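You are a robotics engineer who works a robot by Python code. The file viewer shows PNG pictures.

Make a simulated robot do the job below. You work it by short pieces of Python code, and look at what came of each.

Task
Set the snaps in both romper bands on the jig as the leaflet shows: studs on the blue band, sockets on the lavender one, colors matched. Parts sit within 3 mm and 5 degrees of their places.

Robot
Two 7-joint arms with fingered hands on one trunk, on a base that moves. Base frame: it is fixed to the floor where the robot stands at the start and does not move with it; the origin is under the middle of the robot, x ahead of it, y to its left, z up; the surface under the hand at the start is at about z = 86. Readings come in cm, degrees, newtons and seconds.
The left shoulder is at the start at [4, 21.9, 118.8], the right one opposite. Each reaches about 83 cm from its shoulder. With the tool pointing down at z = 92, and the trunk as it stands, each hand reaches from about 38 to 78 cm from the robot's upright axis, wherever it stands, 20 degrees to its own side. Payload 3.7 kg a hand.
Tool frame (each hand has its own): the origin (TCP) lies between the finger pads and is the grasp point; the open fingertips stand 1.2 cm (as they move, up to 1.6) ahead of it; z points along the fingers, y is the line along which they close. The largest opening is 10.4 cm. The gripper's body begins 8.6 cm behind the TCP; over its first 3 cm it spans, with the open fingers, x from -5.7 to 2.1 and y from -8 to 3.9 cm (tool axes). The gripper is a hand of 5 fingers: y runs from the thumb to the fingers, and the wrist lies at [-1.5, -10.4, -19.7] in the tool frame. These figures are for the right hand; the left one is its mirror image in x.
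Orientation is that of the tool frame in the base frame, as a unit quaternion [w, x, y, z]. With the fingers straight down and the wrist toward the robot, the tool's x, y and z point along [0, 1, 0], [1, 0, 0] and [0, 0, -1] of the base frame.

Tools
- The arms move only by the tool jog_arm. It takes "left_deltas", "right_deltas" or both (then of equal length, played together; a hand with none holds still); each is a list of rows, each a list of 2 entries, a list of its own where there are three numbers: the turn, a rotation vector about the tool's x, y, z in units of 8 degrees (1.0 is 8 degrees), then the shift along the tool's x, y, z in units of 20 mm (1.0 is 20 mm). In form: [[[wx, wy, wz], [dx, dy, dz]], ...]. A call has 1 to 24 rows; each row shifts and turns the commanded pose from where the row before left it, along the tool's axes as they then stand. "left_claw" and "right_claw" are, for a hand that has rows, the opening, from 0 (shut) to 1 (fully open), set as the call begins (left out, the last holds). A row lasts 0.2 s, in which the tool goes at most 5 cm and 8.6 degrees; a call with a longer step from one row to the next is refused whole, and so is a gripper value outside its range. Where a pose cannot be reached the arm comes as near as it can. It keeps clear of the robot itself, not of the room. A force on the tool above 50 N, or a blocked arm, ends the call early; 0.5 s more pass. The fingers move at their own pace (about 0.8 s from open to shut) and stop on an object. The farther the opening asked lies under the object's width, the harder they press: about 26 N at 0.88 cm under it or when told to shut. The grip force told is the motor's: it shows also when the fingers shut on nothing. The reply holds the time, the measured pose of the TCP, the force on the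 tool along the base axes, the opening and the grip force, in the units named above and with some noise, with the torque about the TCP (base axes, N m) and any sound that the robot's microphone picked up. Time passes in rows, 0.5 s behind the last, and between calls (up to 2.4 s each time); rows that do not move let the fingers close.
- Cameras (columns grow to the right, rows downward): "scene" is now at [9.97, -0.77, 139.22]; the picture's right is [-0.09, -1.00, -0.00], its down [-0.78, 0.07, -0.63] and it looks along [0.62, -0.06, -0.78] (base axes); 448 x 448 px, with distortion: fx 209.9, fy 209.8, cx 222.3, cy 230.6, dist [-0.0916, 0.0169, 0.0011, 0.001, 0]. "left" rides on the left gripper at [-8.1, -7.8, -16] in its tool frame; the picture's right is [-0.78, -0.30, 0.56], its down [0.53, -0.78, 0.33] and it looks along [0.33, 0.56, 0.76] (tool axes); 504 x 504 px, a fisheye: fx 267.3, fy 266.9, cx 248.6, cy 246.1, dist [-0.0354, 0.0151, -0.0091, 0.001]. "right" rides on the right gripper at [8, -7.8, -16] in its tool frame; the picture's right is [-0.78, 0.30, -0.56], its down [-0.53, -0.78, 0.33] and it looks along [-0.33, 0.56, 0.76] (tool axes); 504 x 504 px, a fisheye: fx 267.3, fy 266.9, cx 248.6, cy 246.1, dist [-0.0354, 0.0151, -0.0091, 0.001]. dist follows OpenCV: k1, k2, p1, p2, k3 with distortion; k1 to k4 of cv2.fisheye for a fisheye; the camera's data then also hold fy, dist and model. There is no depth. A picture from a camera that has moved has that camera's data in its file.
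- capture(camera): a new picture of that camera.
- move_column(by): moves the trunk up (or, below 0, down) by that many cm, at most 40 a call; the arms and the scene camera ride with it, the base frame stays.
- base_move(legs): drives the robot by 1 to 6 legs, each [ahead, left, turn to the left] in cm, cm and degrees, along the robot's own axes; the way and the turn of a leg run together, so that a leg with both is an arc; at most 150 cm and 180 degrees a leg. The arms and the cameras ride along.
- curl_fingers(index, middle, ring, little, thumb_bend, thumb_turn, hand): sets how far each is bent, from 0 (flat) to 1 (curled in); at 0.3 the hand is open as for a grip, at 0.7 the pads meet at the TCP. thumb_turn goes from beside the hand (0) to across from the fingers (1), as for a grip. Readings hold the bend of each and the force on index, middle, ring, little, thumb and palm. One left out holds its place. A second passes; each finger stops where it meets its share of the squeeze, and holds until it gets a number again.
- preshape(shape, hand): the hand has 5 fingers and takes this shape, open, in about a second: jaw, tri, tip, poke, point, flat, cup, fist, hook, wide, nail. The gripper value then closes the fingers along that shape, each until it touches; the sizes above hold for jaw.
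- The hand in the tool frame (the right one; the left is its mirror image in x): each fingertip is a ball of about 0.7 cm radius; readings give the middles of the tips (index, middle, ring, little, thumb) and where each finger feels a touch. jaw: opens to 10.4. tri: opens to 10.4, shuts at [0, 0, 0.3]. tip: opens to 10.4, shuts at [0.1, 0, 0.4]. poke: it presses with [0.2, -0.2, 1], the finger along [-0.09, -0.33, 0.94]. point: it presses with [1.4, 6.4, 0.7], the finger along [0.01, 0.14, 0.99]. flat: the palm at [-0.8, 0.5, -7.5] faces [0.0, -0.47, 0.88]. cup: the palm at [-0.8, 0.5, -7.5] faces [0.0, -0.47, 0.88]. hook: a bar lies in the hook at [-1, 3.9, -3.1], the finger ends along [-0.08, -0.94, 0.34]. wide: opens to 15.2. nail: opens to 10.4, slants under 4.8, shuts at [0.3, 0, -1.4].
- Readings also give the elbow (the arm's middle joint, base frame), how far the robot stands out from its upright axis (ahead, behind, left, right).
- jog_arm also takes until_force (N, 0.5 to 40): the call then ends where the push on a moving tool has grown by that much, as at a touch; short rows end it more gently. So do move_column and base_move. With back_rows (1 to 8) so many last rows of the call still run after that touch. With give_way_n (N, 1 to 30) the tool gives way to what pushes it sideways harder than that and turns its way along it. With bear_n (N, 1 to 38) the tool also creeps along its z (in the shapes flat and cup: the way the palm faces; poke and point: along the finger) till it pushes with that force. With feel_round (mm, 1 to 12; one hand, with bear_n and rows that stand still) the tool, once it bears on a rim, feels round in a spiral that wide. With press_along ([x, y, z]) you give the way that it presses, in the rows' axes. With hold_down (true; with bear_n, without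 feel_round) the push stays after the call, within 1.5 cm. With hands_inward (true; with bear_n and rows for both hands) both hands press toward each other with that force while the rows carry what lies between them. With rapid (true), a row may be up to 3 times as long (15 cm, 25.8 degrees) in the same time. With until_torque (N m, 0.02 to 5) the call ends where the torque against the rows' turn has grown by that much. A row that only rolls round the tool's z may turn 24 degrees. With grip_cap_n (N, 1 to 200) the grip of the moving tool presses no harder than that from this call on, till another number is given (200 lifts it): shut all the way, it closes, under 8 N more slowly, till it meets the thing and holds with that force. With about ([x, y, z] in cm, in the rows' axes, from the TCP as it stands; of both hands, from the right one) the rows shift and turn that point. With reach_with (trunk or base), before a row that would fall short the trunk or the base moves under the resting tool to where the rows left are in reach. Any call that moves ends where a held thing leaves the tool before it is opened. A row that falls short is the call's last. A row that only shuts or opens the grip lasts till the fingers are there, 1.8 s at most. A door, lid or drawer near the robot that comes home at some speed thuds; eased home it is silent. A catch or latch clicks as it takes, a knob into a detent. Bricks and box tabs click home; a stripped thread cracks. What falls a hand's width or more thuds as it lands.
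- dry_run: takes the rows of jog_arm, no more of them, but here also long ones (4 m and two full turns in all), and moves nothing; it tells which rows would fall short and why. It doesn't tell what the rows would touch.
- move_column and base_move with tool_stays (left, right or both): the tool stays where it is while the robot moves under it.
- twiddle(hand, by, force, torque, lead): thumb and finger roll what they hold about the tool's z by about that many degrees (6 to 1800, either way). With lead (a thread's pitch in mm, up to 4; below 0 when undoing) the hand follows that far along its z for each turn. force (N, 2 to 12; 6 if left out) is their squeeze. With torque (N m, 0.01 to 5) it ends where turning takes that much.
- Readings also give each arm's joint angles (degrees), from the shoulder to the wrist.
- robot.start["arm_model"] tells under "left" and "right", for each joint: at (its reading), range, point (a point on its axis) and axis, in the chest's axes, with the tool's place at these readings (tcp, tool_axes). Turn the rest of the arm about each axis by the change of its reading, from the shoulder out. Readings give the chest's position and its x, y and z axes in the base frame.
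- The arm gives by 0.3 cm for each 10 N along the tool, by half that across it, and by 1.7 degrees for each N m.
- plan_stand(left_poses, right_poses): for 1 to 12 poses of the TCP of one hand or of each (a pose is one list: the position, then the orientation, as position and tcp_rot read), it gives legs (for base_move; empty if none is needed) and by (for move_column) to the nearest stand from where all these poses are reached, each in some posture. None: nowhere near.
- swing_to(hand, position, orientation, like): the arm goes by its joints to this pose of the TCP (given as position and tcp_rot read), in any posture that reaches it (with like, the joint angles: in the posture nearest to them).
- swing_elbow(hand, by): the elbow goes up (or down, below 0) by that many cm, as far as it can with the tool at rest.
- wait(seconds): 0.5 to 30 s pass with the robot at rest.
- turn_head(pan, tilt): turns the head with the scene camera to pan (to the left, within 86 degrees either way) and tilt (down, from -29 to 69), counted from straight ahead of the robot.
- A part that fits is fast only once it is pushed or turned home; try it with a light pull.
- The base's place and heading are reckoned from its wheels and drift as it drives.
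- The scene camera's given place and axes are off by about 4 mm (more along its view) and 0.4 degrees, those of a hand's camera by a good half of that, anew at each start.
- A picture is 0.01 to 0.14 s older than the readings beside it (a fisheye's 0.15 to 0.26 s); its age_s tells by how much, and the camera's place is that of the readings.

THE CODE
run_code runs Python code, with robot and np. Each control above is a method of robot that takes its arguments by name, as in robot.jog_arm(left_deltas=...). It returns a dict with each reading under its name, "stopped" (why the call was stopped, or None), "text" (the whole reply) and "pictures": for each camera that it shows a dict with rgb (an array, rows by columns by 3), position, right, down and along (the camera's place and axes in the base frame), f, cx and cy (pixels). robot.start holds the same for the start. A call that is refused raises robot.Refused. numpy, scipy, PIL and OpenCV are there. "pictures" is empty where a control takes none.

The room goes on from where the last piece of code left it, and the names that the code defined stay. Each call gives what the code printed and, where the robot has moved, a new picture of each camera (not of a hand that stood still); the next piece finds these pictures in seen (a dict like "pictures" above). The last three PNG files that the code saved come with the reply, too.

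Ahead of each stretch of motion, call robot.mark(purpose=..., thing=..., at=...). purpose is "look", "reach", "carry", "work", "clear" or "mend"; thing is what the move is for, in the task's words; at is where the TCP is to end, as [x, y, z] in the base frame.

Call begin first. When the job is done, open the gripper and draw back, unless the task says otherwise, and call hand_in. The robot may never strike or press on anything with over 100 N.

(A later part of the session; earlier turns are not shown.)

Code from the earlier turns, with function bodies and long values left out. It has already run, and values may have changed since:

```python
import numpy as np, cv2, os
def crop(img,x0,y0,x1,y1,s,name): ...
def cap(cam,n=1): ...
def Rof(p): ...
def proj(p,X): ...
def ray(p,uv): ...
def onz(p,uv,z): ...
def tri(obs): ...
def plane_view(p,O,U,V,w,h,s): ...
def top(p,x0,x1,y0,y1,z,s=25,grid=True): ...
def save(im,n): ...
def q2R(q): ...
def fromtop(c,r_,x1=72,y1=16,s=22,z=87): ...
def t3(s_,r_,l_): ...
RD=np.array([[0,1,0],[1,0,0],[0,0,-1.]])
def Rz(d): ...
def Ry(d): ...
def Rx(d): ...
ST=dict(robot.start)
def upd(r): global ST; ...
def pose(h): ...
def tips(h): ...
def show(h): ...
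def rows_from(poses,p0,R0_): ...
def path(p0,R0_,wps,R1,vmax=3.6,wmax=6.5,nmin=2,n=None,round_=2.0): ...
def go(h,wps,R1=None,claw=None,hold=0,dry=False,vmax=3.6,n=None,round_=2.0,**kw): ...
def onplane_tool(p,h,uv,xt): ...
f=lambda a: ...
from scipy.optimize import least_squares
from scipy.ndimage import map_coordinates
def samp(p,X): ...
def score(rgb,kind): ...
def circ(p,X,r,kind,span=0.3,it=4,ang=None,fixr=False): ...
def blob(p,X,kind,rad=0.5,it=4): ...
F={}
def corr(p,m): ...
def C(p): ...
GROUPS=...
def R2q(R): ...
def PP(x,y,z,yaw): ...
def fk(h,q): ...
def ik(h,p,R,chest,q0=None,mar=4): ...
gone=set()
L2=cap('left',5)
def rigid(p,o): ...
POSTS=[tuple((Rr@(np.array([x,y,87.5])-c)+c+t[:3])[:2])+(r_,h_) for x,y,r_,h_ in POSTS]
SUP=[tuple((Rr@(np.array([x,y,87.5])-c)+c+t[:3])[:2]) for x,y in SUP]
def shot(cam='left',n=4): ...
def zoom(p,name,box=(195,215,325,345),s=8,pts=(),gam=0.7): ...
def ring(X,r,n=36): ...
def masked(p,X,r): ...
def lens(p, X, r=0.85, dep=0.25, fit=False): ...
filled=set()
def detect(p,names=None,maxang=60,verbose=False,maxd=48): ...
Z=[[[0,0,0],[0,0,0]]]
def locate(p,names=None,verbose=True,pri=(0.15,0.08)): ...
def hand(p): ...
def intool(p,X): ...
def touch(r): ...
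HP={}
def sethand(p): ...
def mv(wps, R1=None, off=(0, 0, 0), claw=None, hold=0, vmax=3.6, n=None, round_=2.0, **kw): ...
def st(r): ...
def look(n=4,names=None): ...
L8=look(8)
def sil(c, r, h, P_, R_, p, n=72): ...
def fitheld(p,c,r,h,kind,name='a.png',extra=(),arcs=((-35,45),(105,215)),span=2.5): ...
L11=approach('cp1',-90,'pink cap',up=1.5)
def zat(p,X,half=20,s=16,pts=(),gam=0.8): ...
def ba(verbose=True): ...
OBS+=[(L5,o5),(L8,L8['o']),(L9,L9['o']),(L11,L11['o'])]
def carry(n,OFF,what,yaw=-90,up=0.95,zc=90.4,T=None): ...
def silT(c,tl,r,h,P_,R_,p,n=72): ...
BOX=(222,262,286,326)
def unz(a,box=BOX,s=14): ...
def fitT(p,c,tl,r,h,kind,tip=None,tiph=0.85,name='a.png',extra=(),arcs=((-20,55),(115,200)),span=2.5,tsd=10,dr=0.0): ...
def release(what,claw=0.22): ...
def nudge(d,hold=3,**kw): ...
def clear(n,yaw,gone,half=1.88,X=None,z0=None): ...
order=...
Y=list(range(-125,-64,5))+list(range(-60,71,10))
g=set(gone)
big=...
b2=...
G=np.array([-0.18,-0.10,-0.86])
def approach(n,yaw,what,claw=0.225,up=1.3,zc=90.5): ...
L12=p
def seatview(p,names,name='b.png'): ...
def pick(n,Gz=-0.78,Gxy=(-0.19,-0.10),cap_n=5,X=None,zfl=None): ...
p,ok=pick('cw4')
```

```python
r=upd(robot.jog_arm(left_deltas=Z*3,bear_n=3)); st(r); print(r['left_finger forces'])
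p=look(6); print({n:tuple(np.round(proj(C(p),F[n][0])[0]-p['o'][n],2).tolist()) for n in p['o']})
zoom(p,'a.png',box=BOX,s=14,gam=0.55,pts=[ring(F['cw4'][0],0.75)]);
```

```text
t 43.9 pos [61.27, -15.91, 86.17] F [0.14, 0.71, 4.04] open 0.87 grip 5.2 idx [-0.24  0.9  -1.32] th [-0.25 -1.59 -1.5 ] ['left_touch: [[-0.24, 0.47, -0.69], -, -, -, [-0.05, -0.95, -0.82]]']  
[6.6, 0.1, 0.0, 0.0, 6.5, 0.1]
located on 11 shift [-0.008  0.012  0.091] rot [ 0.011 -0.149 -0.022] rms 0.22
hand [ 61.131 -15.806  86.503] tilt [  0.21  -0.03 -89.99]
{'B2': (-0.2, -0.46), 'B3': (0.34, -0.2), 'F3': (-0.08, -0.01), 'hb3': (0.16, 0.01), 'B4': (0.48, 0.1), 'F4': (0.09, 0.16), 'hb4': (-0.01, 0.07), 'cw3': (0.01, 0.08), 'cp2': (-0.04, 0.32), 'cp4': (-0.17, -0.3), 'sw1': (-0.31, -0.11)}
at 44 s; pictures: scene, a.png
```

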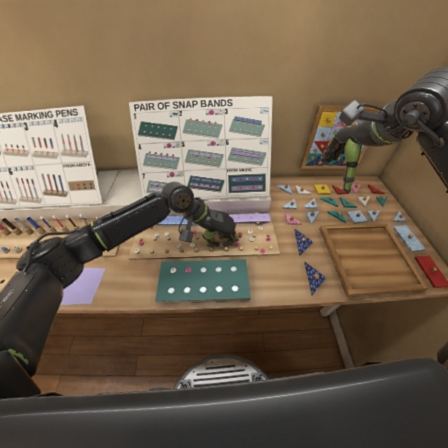

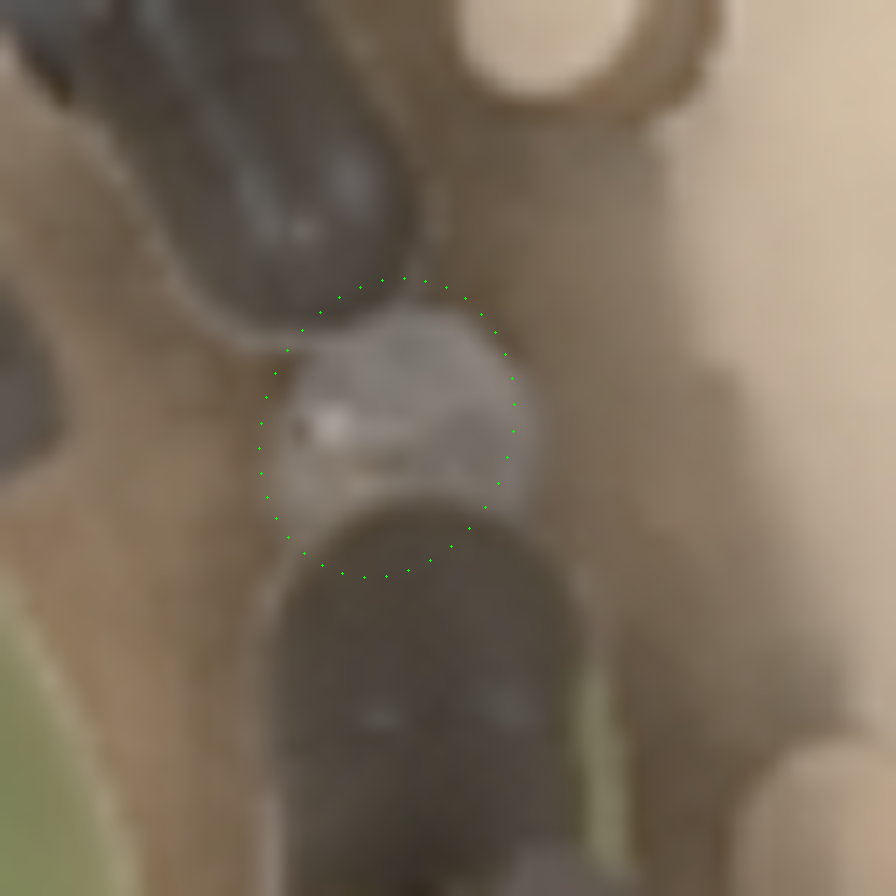

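```python
def carry(n,OFF,what,yaw=-65,zh=87.62,zc=90.3,T=None,vmax=3.0):
    T=F[n][0] if T is None else T; s=HP['p']+HP['R']@OFF; R1=Rz(yaw)@RD
    robot.mark(purpose='carry',thing=what,at=[float(x) for x in np.r_[T[:2],zh-0.3-OFF[2]]-R1@OFF])
    filled.add(n); p0,R0_=HP['p'],HP['R']
    lift=[(p0+[0,0,d],R0_) for d in (0.3,0.9,1.6)]
    ps=lift+[(a-A@OFF,A) for a,A in path(s+[0,0,1.6],R0_,[[s[0],s[1],max(zc,s[2]+2.4)],[T[0],T[1],zc],[T[0],T[1],zh-OFF[2]]],R1,vmax=vmax,round_=1.2)]
    r=upd(robot.jog_arm(left_deltas=rows_from(ps,p0,R0_)+Z*3)); HP['p'],HP['R']=ps[-1]; st(r)
    p=look(8); print('target in tool',intool(p,T)); return p
OBS+=[(L12,L12['o']),(p,p['o'])]; ba(); sethand(p)
for n in GROUPS[0]: print(n,F[n][0])
T=F['B2'][0]; OFF=np.array([-0.2,-0.25,-0.8])
p=carry('B2',OFF,'white cap')
OFF,tl=fitT(p,OFF,[0,0],0.75,0.25,'white',tsd=3,arcs=((-10,50),(115,195)),extra=[ring(T+[0,0,.125],0.8)])
print(intool(p,T)-OFF)
```

```text
cost 125 407
L [ 0.005 -0.053  0.098 -0.001  0.069  0.258]
rms [0.09, 0.06, 0.08, 0.06, 0.03, 0.05, 0.03, 0.03, 0.09, 0.08, 0.04, 0.05]
B0 [53.037 -1.606 87.65 ]
B1 [52.808 -5.776 87.652]
B2 [52.597 -9.933 87.655]
B3 [ 52.368 -14.112  87.651]
B4 [ 52.15  -18.289  87.651]
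F0 [47.276 -1.298 87.647]
F1 [47.054 -5.469 87.65 ]
F2 [46.835 -9.636 87.652]
F3 [ 46.614 -13.805  87.655]
F4 [ 46.392 -17.976  87.654]
t 46.8 pos [52.95, -10.17, 87.1] F [0.06, -0.04, -0.2] open 0.87 grip 5.0 idx [-0.24  0.9  -1.32] th [-0.24 -1.57 -1.52] ['left_touch: [[-0.12, 0.37, -0.76], -, -, -, [-0.2, -1.11, -0.8]]']  
located on 8 shift [-0.027  0.167 -0.048] rot [-0.026  0.018 -0.012] rms 0.06
hand [ 52.866 -10.081  87.462] tilt [ -0.14  -0.09 -65.17]
target in tool [-0.183 -0.247 -0.194]
held [-0.3   -0.458 -0.8  ] tilt [-1.911  4.363] dr 0.039 res 0.24
[0.117 0.211 0.606]
at 47 s; pictures: scene, left, a.png
```

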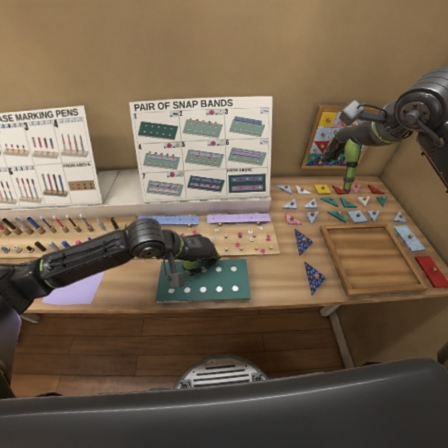

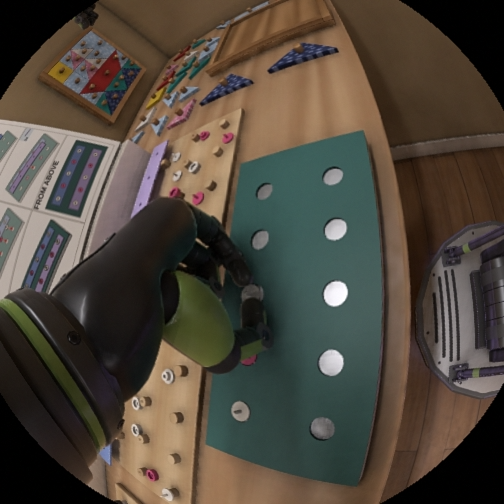

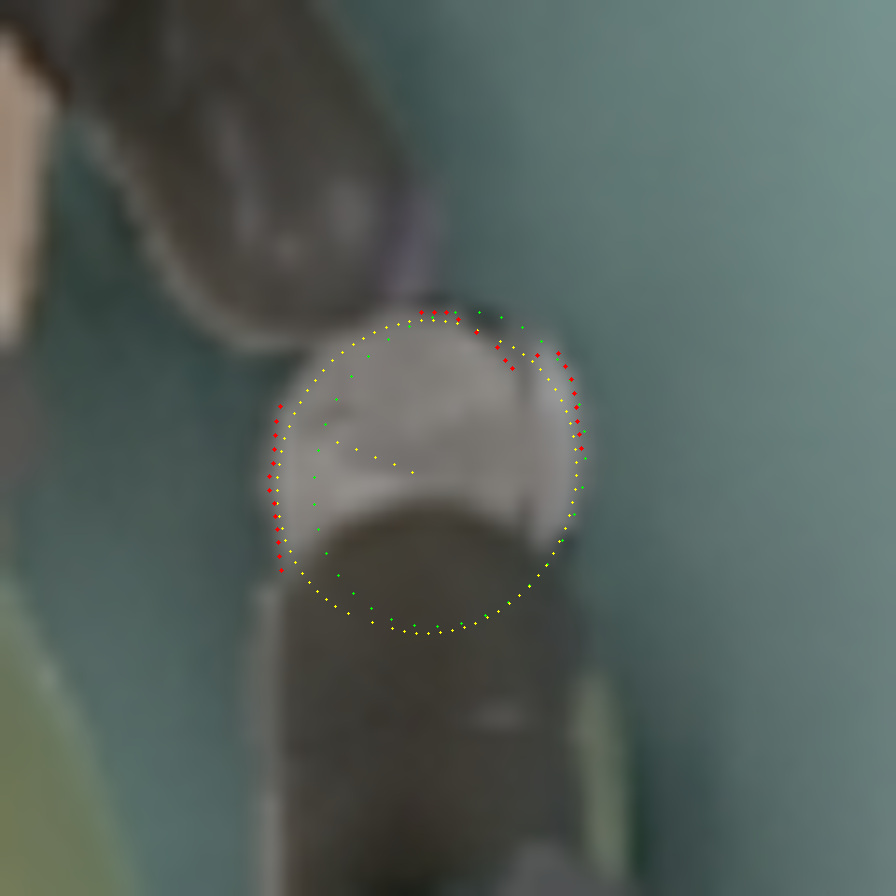

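```python
def fitT(p,c,tl,r,h,kind,tip=None,tiph=0.85,name='a.png',extra=(),arcs=((-10,50),(100,140)),span=2.2,tsd=1,dr=0.0,rw=100):
    P_,R_=hand(p); c=np.array(c,float); tl=np.array(tl,float); tl0=tl.copy(); im=p['f32']
    S={'white':np.sqrt(np.maximum(im[...,0],1)),'pink':im[...,0]-im[...,1],'wb':(im[...,0]+20)/(im[...,2]+20)}[kind]
    for it in range(4):
        uv,nn,a,A=silT(c,tl,r+dr,h,P_,R_,p); m=np.zeros(len(a),bool)
        for lo,hi in arcs: m|=((a-lo)%360<=hi-lo)
        tt=np.linspace(-span,span,41); pts=uv[:,None,:]+nn[:,None,:]*tt[None,:,None]
        s=map_coordinates(S,[pts[...,1],pts[...,0]],order=3); g=-np.gradient(s,axis=1)
        gm=g.max(1,keepdims=True); w=np.clip(g-0.6*gm,0,None); d=(w*tt).sum(1)/np.maximum(w.sum(1),1e-9)
        E=uv+nn*d[:,None]; W=np.clip(gm[:,0]/np.median(gm[m]),0,1)*m
        def rs(x):
            cc=c+[x[0],x[1],0]; u2,n2,_,A=silT(cc,tl+x[2:4]*50,r+dr+x[4],h,P_,R_,p)
            o=[W*((E-u2)*n2).sum(1),(tl+x[2:4]*50-tl0)/tsd*0.5,[x[4]*rw]]
            if tip is not None: o.append(1.5*(proj(C(p),P_+R_@(cc-A[:,2]*tiph))[0]-tip))
            return np.concatenate(o)
        f=least_squares(rs,np.zeros(5),loss='soft_l1',f_scale=0.3); c[:2]+=f.x[:2]; tl+=f.x[2:4]*50
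    T_=p['tips']; print('held',c,'tilt',tl,'res',round(float(np.median(np.abs(f.fun[:len(m)][m]))),2),'finger mid',(T_[0]+T_[4])/2)
    if name:
        s=14; big=zoom(p,None,box=BOX,s=s,gam=0.55,pts=extra); uv,_,_,A=silT(c,tl,r,h,P_,R_,p)
        ax=proj(C(p),P_+(c-np.outer(np.linspace(h/2,tiph,5),A[:,2]))@R_.T)
        for u in np.r_[uv,ax]: cv2.circle(big,tuple(int(round(x)) for x in (u-BOX[:2]+0.5)*s-0.5),1,(255,255,0),-1)
        for u in E[m]: cv2.circle(big,tuple(int(round(x)) for x in (u-BOX[:2]+0.5)*s-0.5),2,(255,0,0),-1)
        save(big,name)
    return c,tl
fitT(L8,[-0.2,-0.25,-0.8],[0,0],0.75,0.22,'white',name=None)
OFF,tl=fitT(p,[-0.24,-0.37,-0.8],[0,0],0.75,0.22,'white',extra=[ring(T+[0,0,.125],0.8)])
print(intool(p,T)-OFF)
```

```text
held [-0.15  -0.199 -0.8  ] tilt [-0.001  0.07 ] res 0.18 finger mid [-0.31  -0.14  -1.405]
held [-0.235 -0.368 -0.8  ] tilt [-0.024 -0.066] res 0.17 finger mid [-0.24  -0.335 -1.42 ]
[0.052 0.121 0.606]
at 47 s; pictures: a.png
```

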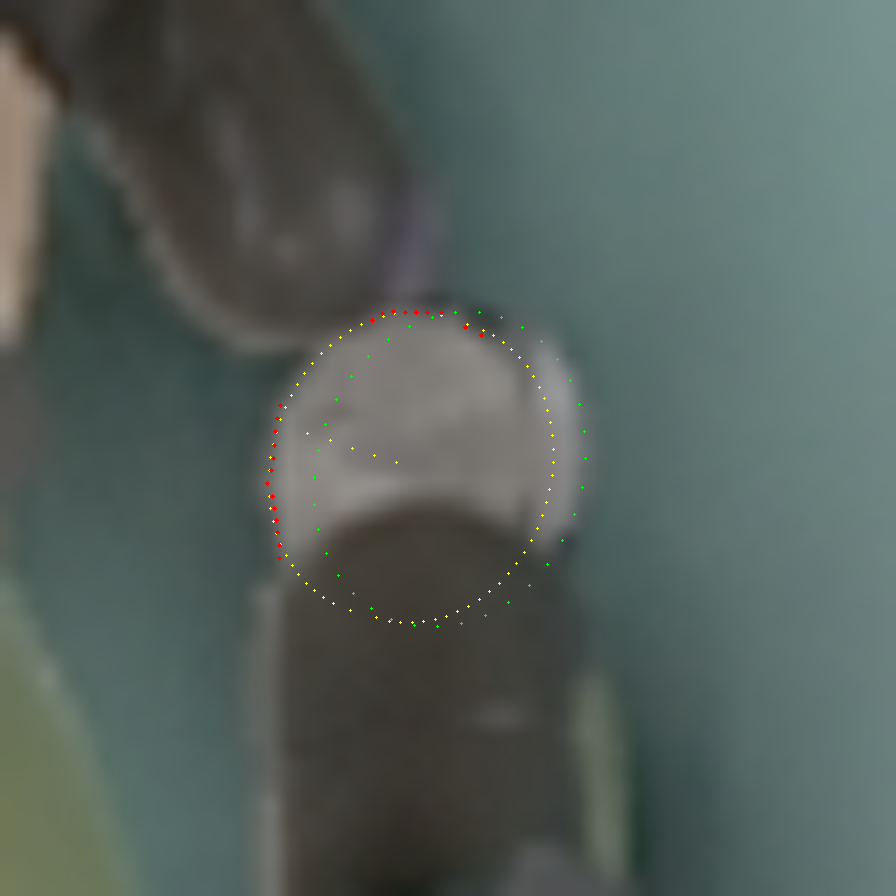

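```python
def align(p,OFF,kind,tl=(0,0),zh=87.38,tol=0.05,tries=2,**kw):
    e=intool(p,T)-OFF
    for k in range(tries):
        dz=HP['p'][2]-zh
        if np.hypot(*e[:2])<tol and dz<0.1: break
        nudge([e[0],e[1],dz if dz>0.04 else 0])
        p=look(8); OFF,tl=fitT(p,OFF,tl,0.75,0.22,kind,extra=[ring(T+[0,0,.125],0.8)],name='b.png',**kw); e=intool(p,T)-OFF; print('err',e)
    return p,OFF,np.hypot(*e[:2])<tol
p,OFF,ok=align(p,OFF,'white')
if ok: p=release('white cap')
```

```text
t 47.7 pos [53.05, -10.36, 87.13] F [-0.12, 0.12, 0.0] open 0.97 grip 2.5 idx [-0.38  0.85 -1.24] th [-0.19 -1.72 -1.56] ['left_touch: [[-0.12, 0.32, -0.65], -, -, -, [-0.12, -1.22, -0.79]]']  
located on 8 shift [-0.15   0.288 -0.023] rot [ 0.001 -0.007 -0.01 ] rms 0.06
hand [ 52.993 -10.232  87.366] tilt [ -0.17  -0.08 -65.21]
held [-0.191 -0.446 -0.8  ] tilt [0.018 0.038] res 0.1 finger mid [-0.285 -0.435 -1.4  ]
err [-0.045  0.009  0.51 ]
t 49.2 pos [53.05, -10.36, 87.14] F [0.0, -0.07, 0.23] open 2.21 grip 0.1 idx [-0.22  1.9  -1.33] th [-0.21 -1.92 -1.47] []  
located on 8 shift [-0.15   0.284 -0.016] rot [-0.006 -0.02  -0.018] rms 0.06
hand [ 52.999 -10.229  87.388] tilt [ -0.17  -0.11 -65.2 ]
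at 49 s; pictures: scene, left, b.png, a.png
```

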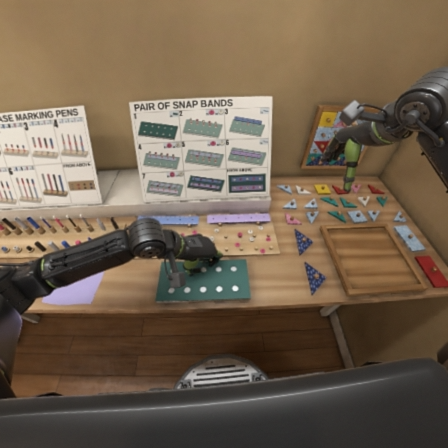

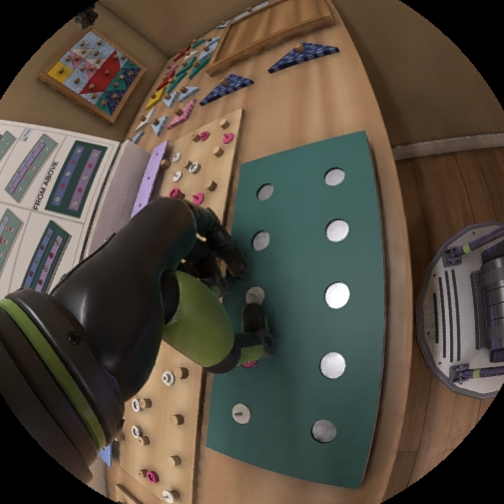

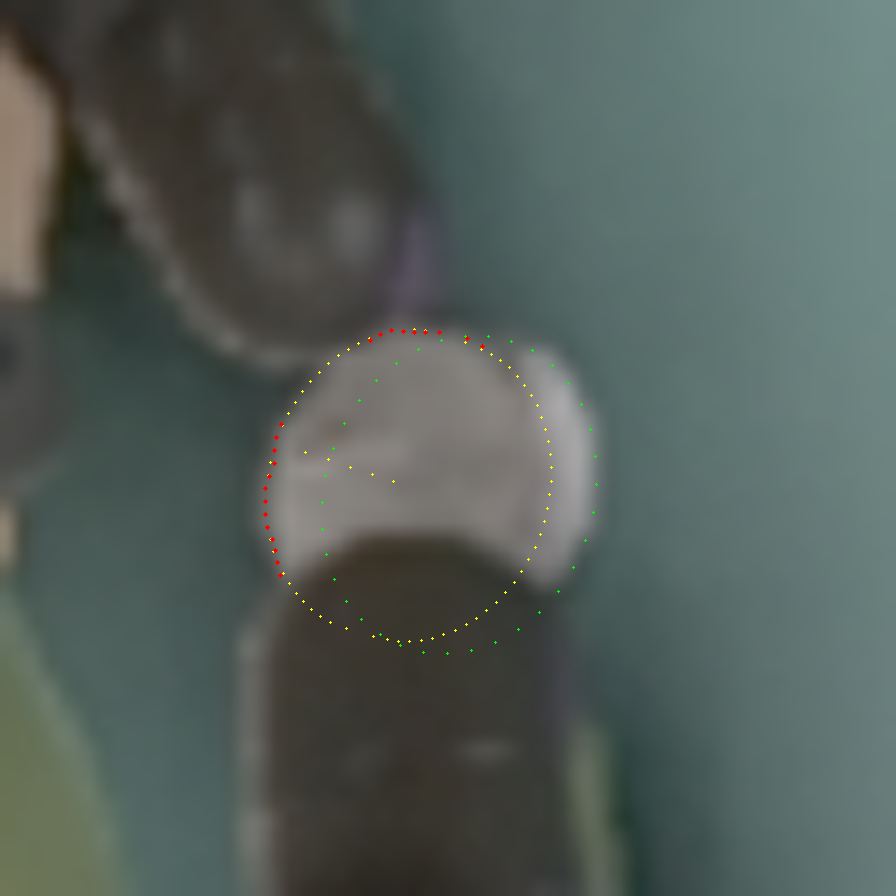

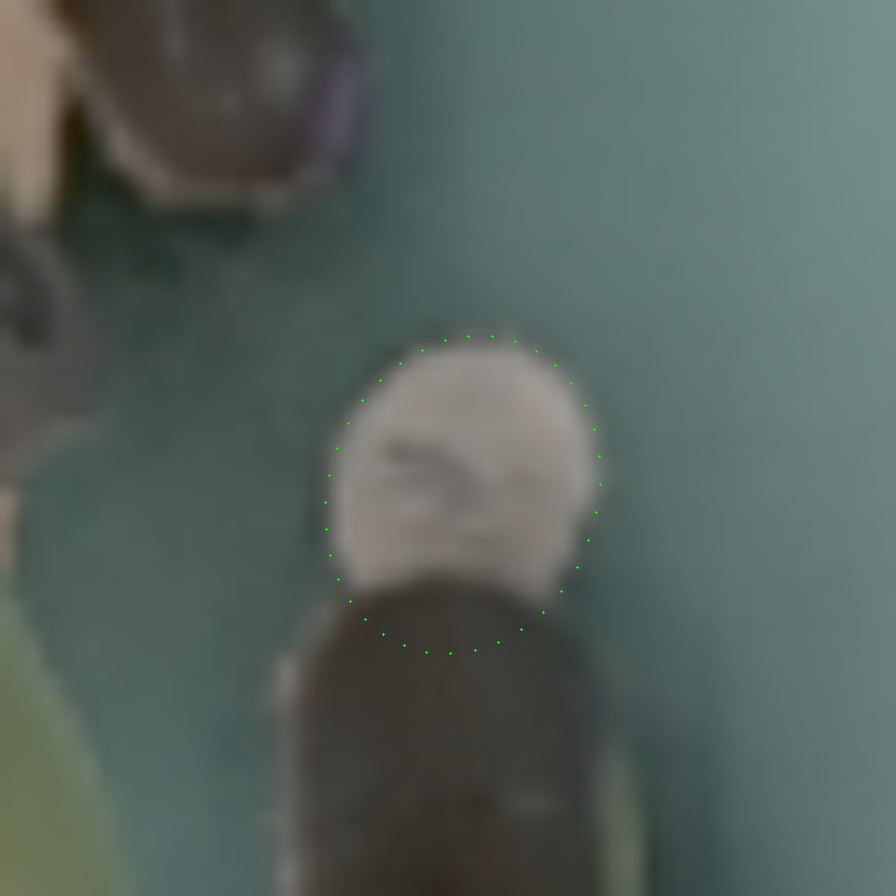

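```python
print([(y,round(clear('cp2',y,gone),2)) for y in range(-114,-96,2)])
def pick(n,Gz=-0.78,Gxy=(-0.19,-0.10),cap_n=5,X=None,zlim=-0.72):
    X=F[n][0] if X is None else X
    mv([[X[0],X[1],X[2]+0.9],X],None,[Gxy[0],Gxy[1],Gz],n=4,round_=0.3)
    r=upd(robot.jog_arm(left_deltas=Z*4,bear_n=3)); st(r)
    if r['left_mean force'][2]<1.0 and r['left_wrist_force'][2]<2:
        r=upd(robot.jog_arm(left_deltas=Z*3,bear_n=3)); st(r)
    p=look(4); e=intool(p,X); print('before closing',e)
    if e[2]>zlim or abs(e[0]-Gxy[0])>0.17 or abs(e[1]-Gxy[1])>0.25:
        print('NOT CLOSED'); zoom(p,'a.png',box=(215,235,305,365),s=8,pts=[ring(X,0.75)]); return p,False
    r=upd(robot.jog_arm(left_deltas=Z*5,left_claw=0.0,grip_cap_n=cap_n,bear_n=3)); st(r)
    if r['left_finger_force']<0.75*cap_n:
        r=upd(robot.jog_arm(left_deltas=Z*3,bear_n=3)); st(r)
    gone.add(n); p=look(6); print('part was at',intool(p,X))
    zoom(p,'c.png',box=BOX,s=10,gam=0.55,pts=[ring(X,0.75)])
    return p,(r['left_finger_force']>0.7*cap_n and 0.6<r['left_opening']<1.3)
def fmid():
    T_=np.array(ST['left_fingertips']); return (T_[0]+T_[4])/2
p=approach('cp2',-106,'pink cap',up=1.6)
zoom(p,'a.png',box=(215,215,325,375),s=6,pts=[ring(F['cp2'][0],0.75)])
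seatview(p,['B0','B1','B2'])
```

```text
[(-114, np.float64(0.27)), (-112, np.float64(0.36)), (-110, np.float64(0.45)), (-108, np.float64(0.53)), (-106, np.float64(0.54)), (-104, np.float64(0.45)), (-102, np.float64(0.37)), (-100, np.float64(0.3)), (-98, np.float64(0.2))]
t 51.7 pos [66.81, -7.68, 87.51] F [-0.14, -0.18, -0.31] open 2.2 grip 0.0 idx [-0.25  1.91 -1.3 ] th [-0.21 -1.92 -1.47] []  
located on 15 shift [ 0.008 -0.132 -0.142] rot [ 0.124 -0.018  0.08 ] rms 0.15
hand [66.626 -7.576 87.859] tilt [   0.03   -0.13 -105.98]
part in tool [-0.107 -0.048  0.693]
at 52 s; pictures: scene, left, a.png, b.png
```

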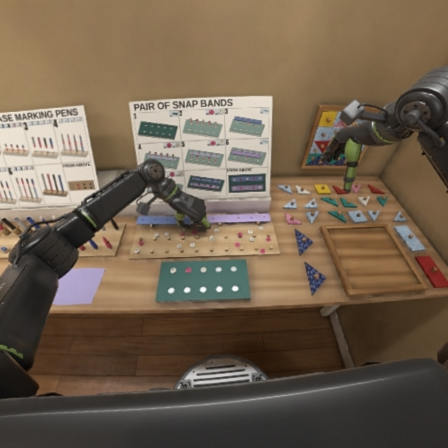

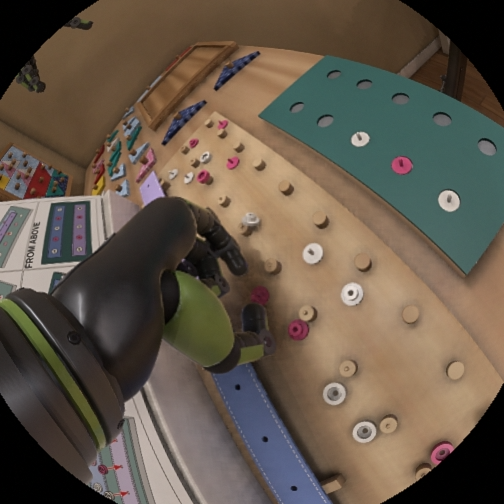

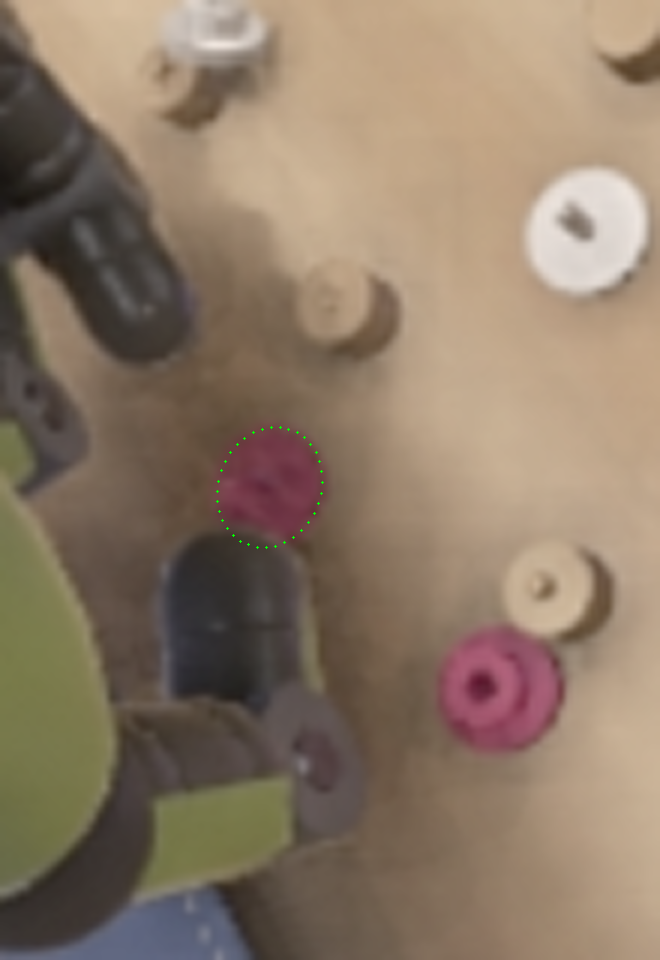

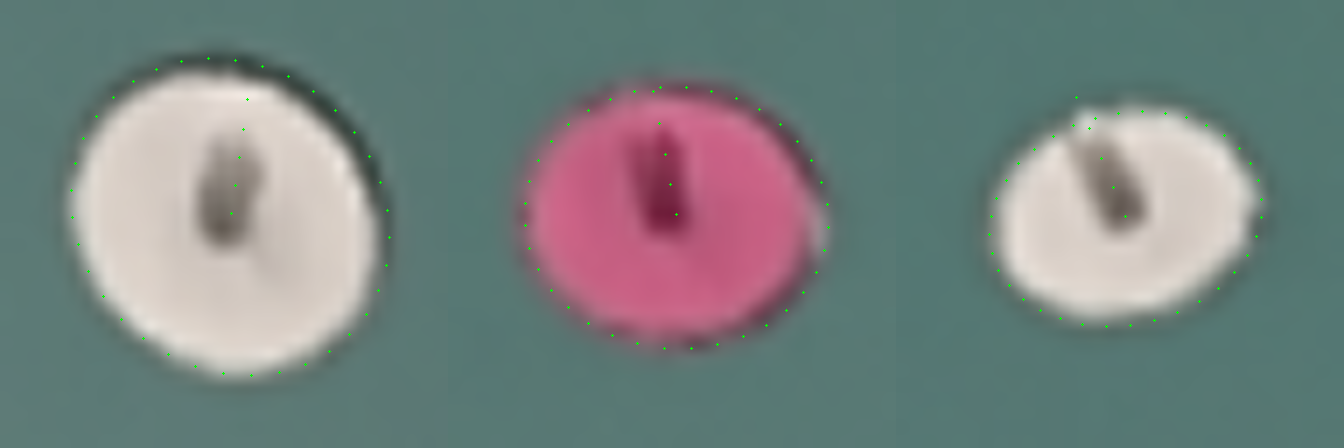

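```python
OBS.append((p,p['o']))
p,ok=pick('cp2')
if ok:
    T=F['B3'][0]; OFF=np.array([-0.19,fmid()[1]-0.04,-0.8])
    p=carry('B3',OFF,'pink cap')
    OFF,tl=fitT(p,[-0.2,fmid()[1]-0.04,-0.8],[0,0],0.75,0.22,'pink',arcs=((-10,50),(100,190)),tsd=4,dr=-0.015,extra=[ring(T+[0,0,.125],0.8)])
    print(intool(p,T)-OFF)
```

```text
t 53.0 pos [66.86, -7.74, 86.29] F [0.3, 1.3, 1.4] open 2.2 grip 0.1 idx [-0.23  1.81 -1.39] th [-0.21 -1.92 -1.47] ['left_touch: [[-0.6, 1.41, -0.6], -, -, -, -]']  
t 54.2 pos [66.94, -7.76, 86.11] F [0.25, -0.1, 2.51] open 2.41 grip 0.1 idx [-0.23  1.91 -1.45] th [-0.24 -2.05 -1.49] ['left_touch: [[-0.57, 1.46, -0.64], -, -, -, [-0.2, -1.95, -0.73]]']  
located on 10 shift [-0.233 -0.069  0.067] rot [0.057 0.    0.098] rms 0.16
hand [66.728 -7.623 86.405] tilt [   0.03   -0.24 -105.87]
before closing [-0.215 -0.063 -0.762]
t 55.7 pos [66.98, -7.73, 86.15] F [-0.13, -0.56, 3.38] open 1.01 grip 4.6 idx [-0.39  1.04 -1.39] th [-0.29 -1.36 -1.55] ['left_touch: [[-0.39, 0.54, -0.91], -, -, -, [-0.33, -0.91, -0.87]]']  
located on 10 shift [-0.245 -0.072  0.044] rot [ 0.065 -0.008  0.079] rms 0.15
hand [66.756 -7.598 86.424] tilt [   0.09   -0.2  -105.84]
part was at [-0.235 -0.033 -0.742]
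t 58.9 pos [52.76, -14.36, 87.2] F [0.13, 0.23, 0.0] open 0.87 grip 2.8 idx [-0.3  1.  -1.5] th [-0.17 -1.43 -1.46] ['left_touch: [[-0.3, 0.48, -0.78], -, -, -, [-0.14, -0.91, -0.76]]']  
located on 7 shift [-0.129  0.09  -0.082] rot [-0.046 -0.032 -0.041] rms 0.08
hand [ 52.66  -14.245  87.455] tilt [  0.1    0.09 -64.98]
target in tool [-0.208 -0.244 -0.196]
held [-0.323 -0.259 -0.8  ] tilt [ 0.938 -0.938] res 0.09 finger mid [-0.235 -0.215 -1.48 ]
[0.115 0.015 0.604]
at 59 s; pictures: scene, left, c.png, a.png
```

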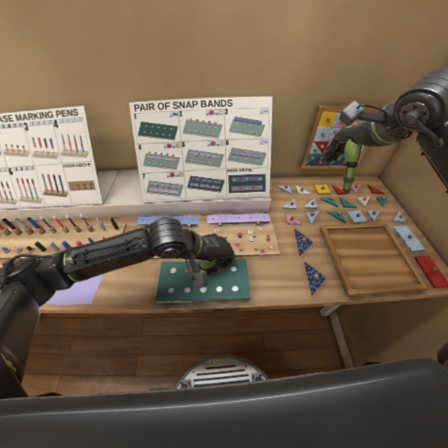

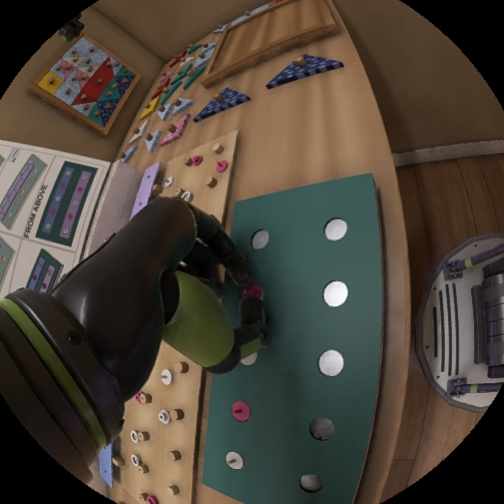

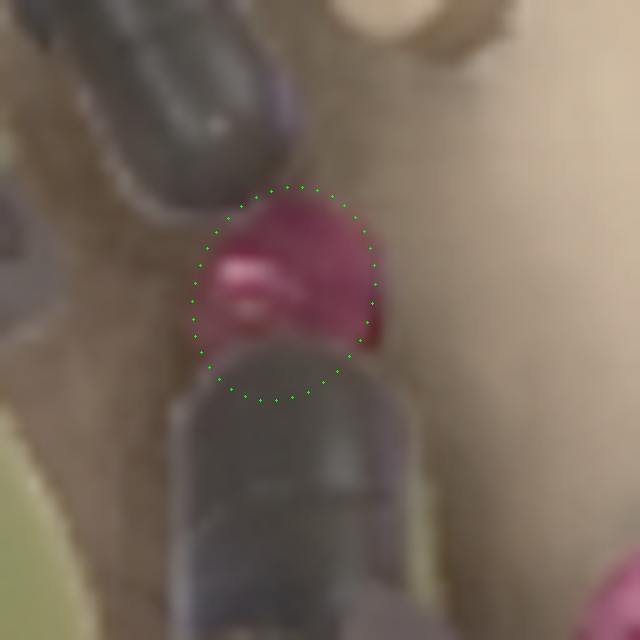

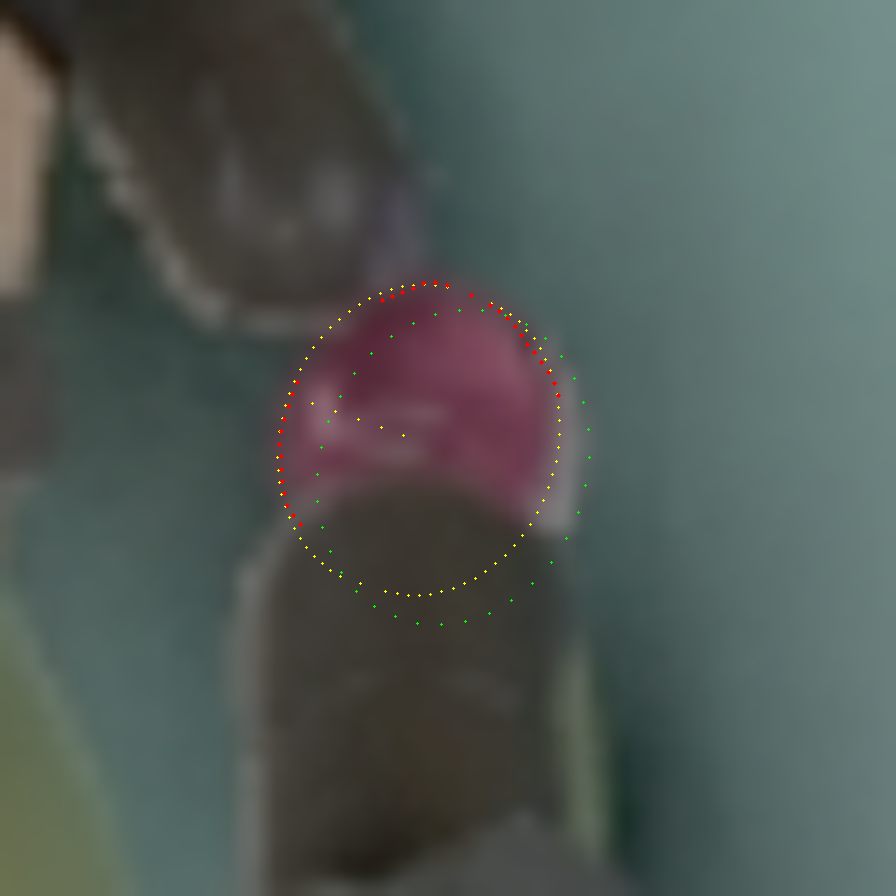

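```python
KP=dict(arcs=((-10,50),(100,190)),tsd=4,dr=-0.015)
OFF=OFF+[0.02,0.02,0.04]
p,OFF,ok=align(p,OFF,'pink',**KP)
if ok: p=release('pink cap')
```

```text
t 59.8 pos [52.92, -14.3, 87.22] F [0.21, 0.14, -0.12] open 0.87 grip 2.8 idx [-0.3  1.  -1.5] th [-0.17 -1.43 -1.46] ['left_touch: [[-0.31, 0.52, -0.77], -, -, -, [-0.23, -0.87, -0.69]]']  
located on 7 shift [ 0.066 -0.008 -0.148] rot [ 0.047 -0.013  0.065] rms 0.11
hand [ 52.772 -14.248  87.452] tilt [  0.07   0.08 -65.  ]
held [-0.298 -0.22  -0.76 ] tilt [ 1.331 -2.074] res 0.11 finger mid [-0.235 -0.215 -1.48 ]
err [-0.011 -0.074  0.562]
t 60.7 pos [52.76, -14.33, 87.03] F [-0.1, 0.4, -0.02] open 0.87 grip 3.4 idx [-0.3  1.  -1.5] th [-0.17 -1.43 -1.46] ['left_touch: [[-0.23, 0.5, -0.77], -, -, -, [-0.25, -0.9, -0.69]]']  
located on 7 shift [ 0.039  0.196 -0.031] rot [ 0.002 -0.01   0.054] rms 0.07
hand [ 52.67  -14.221  87.356] tilt [  0.12   0.04 -65.02]
held [-0.3   -0.228 -0.76 ] tilt [ 1.48  -1.787] res 0.06 finger mid [-0.235 -0.215 -1.48 ]
err [0.074 0.001 0.465]
at 61 s; pictures: scene, b.png
```

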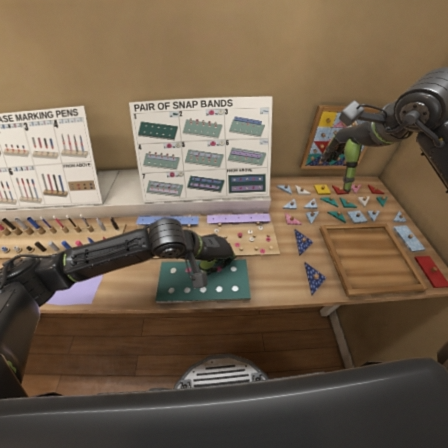

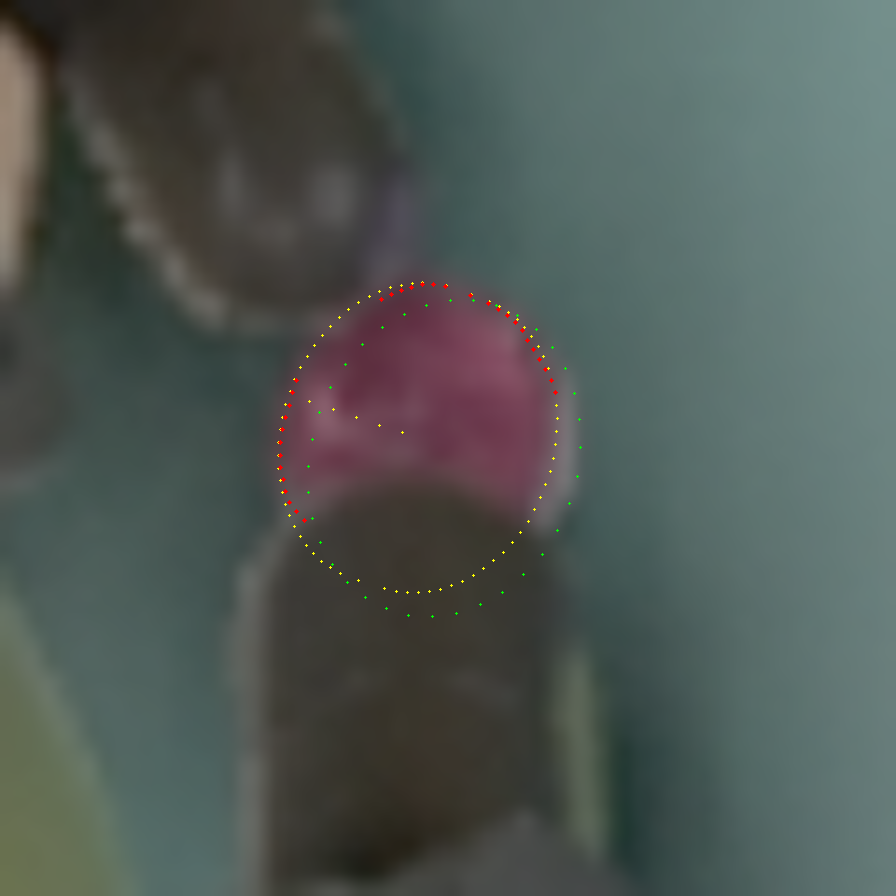

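```python
def align(p,OFF,kind,tl=(0,0),zh=87.38,tol=0.06,tries=2,**kw):
    e=intool(p,T)-OFF
    for k in range(tries):
        dz=HP['p'][2]-zh
        if np.hypot(*e[:2])<tol and dz<0.13: break
        g=0.85 if np.hypot(*e[:2])>0.12 else 0.7
        nudge([g*e[0],g*e[1],dz if dz>0.06 else 0])
        p=look(8); OFF,tl=fitT(p,OFF,tl,0.75,0.22,kind,extra=[ring(T+[0,0,.125],0.8)],name='b.png',**kw); e=intool(p,T)-OFF; print('err',e)
    return p,OFF,np.hypot(*e[:2])<tol
p,OFF,ok=align(p,OFF,'pink',tries=1,**KP)
if ok: p=release('pink cap')
```

```text
t 61.6 pos [52.8, -14.32, 87.09] F [-0.9, 0.0, 0.27] open 0.86 grip 3.0 idx [-0.3  1.  -1.5] th [-0.17 -1.43 -1.46] ['left_touch: [[-0.25, 0.47, -0.82], -, -, -, [-0.2, -0.92, -0.73]]']  
located on 7 shift [0.061 0.151 0.031] rot [-0.085 -0.02   0.077] rms 0.19
hand [ 52.762 -14.207  87.356] tilt [  0.06   0.05 -65.01]
held [-0.311 -0.245 -0.76 ] tilt [-0.129  0.276] res 0.06 finger mid [-0.235 -0.215 -1.48 ]
err [-0.006 -0.007  0.465]
t 63.1 pos [52.81, -14.32, 87.07] F [-0.28, -0.01, 0.28] open 2.36 grip 0.0 idx [-0.12  1.94 -1.42] th [-0.24 -1.97 -1.51] []  
located on 7 shift [0.073 0.151 0.029] rot [-0.092 -0.02   0.098] rms 0.16
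hand [ 52.783 -14.212  87.342] tilt [  0.08   0.06 -65.02]
at 63 s; pictures: scene, left, b.png, a.png
```

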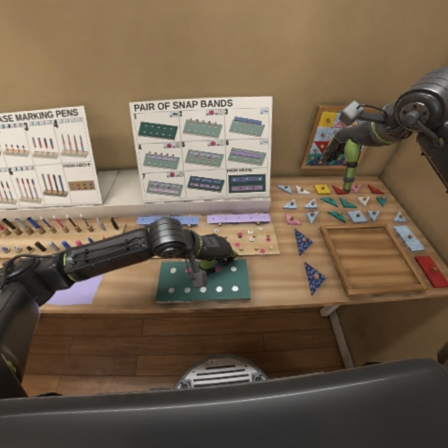

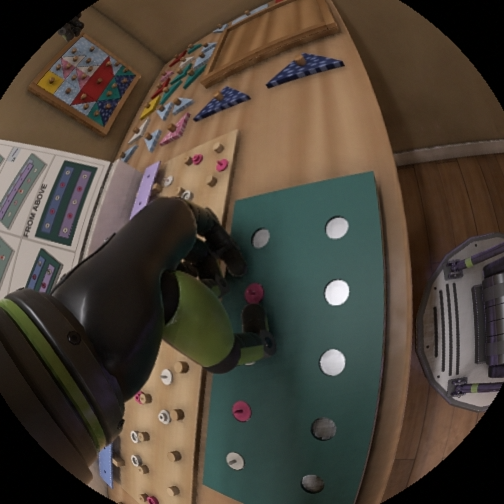

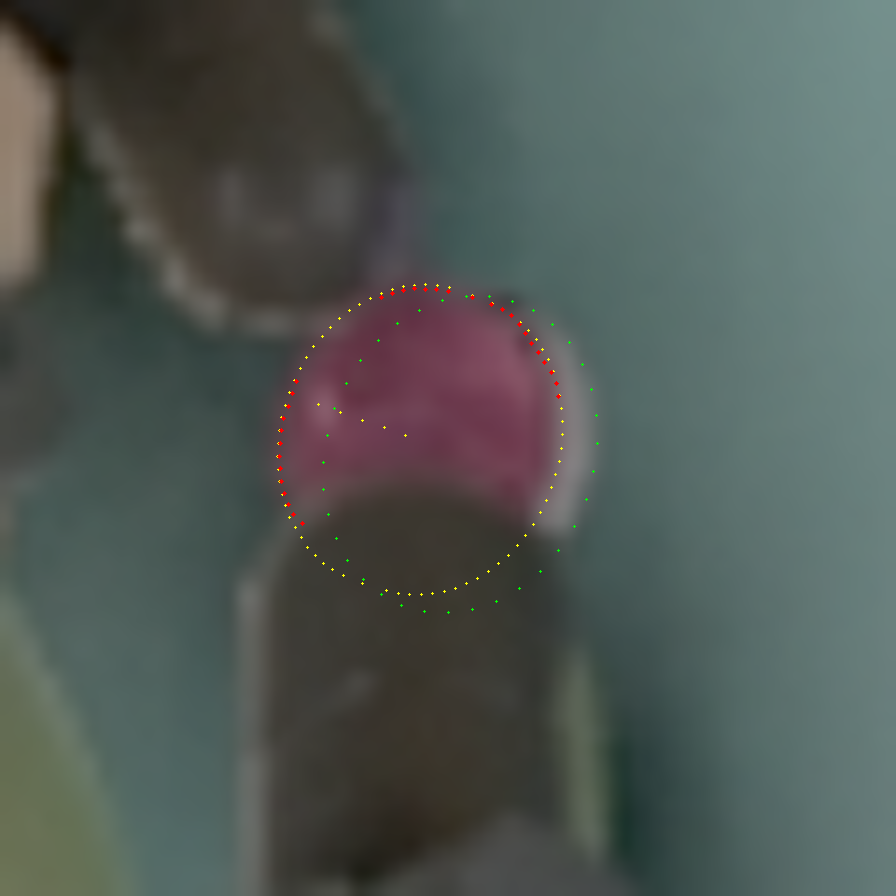

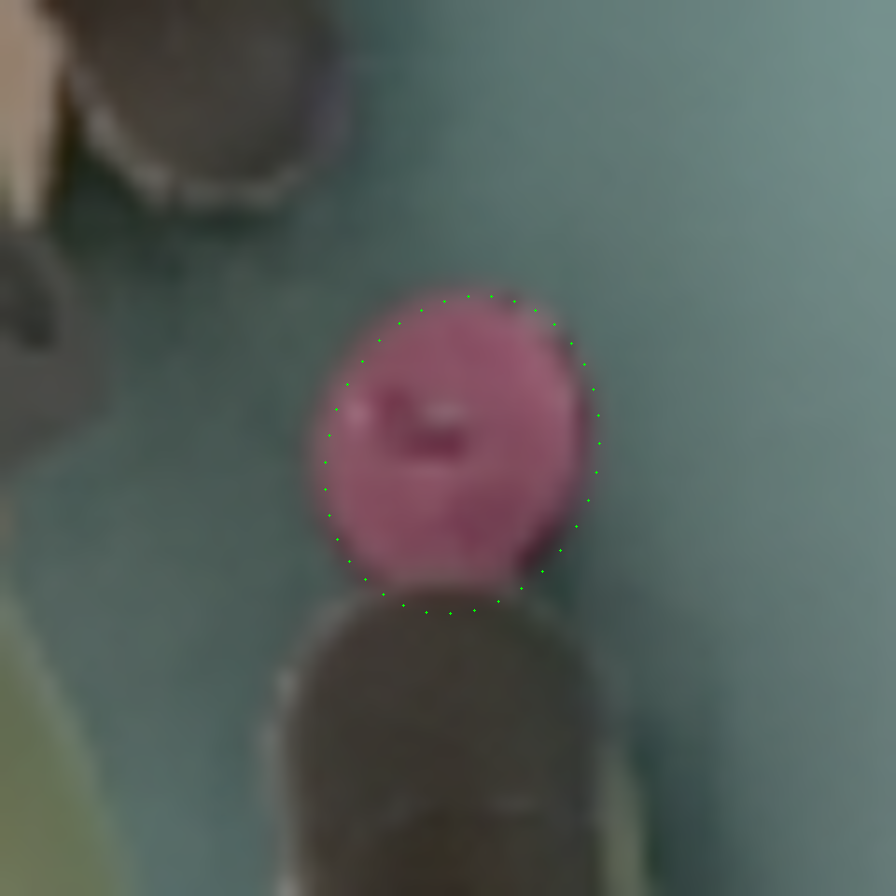

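```python
for n in ('cw5','cw6','cw3'): print(n,[(y,round(float(clear(n,y,gone)),2)) for y in range(-116,-64,4)])
```

```text
cw5 [(-116, 0.32), (-112, 0.45), (-108, 0.58), (-104, 0.66), (-100, 0.53), (-96, 0.3), (-92, 0.07), (-88, -0.16), (-84, -0.37), (-80, -0.56), (-76, -0.66), (-72, -0.85), (-68, -0.85)]
cw6 [(-116, -0.67), (-112, -0.43), (-108, -0.16), (-104, -0.06), (-100, 0.03), (-96, 0.12), (-92, 0.21), (-88, 0.17), (-84, -0.04), (-80, -0.28), (-76, -0.49), (-72, -0.61), (-68, -0.58)]
cw3 [(-116, -0.08), (-112, 0.12), (-108, 0.19), (-104, 0.01), (-100, -0.13), (-96, -0.19), (-92, -0.22), (-88, -0.22), (-84, -0.18), (-80, -0.1), (-76, 0.02), (-72, -0.17), (-68, -0.33)]
at 63 s; pictures: none, as the robot has not moved
```

```python
print(go('left',[[65.3,-25.3,86.3]],Rz(-106)@RD,dry=True)[:300])
p=approach('cw5',-106,'white cap',up=1.7,zc=90.7)
zoom(p,'a.png',box=(215,215,325,375),s=6,pts=[ring(F['cw5'][0],0.75)])
seatview(p,['B2','B3'])
```

```text
every row is in reach
left fingertips at the last pose, as now bent (base frame): [[64.6, -27.0, 87.7], [66.3, -25.1, 91.1], [67.9, -25.4, 92.0], [69.1, -25.5, 92.5], [65.7, -23.3, 87.8]]
t 66.4 pos [65.45, -25.25, 87.7] F [0.15, -0.04, 0.05] open 2.34 grip 0.0 idx [-0.12  1.94 -1.42] th [-0.31 -1.95 -1.5 ] []  
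located on 8 shift [-0.125 -0.128 -0.097] rot [-0.04   0.041 -0.035] rms 0.36
hand [ 65.166 -25.129  87.929] tilt [   0.01    0.46 -106.27]
part in tool [-0.027  0.058  0.714]
at 66 s; pictures: scene, left, a.png, b.png
```

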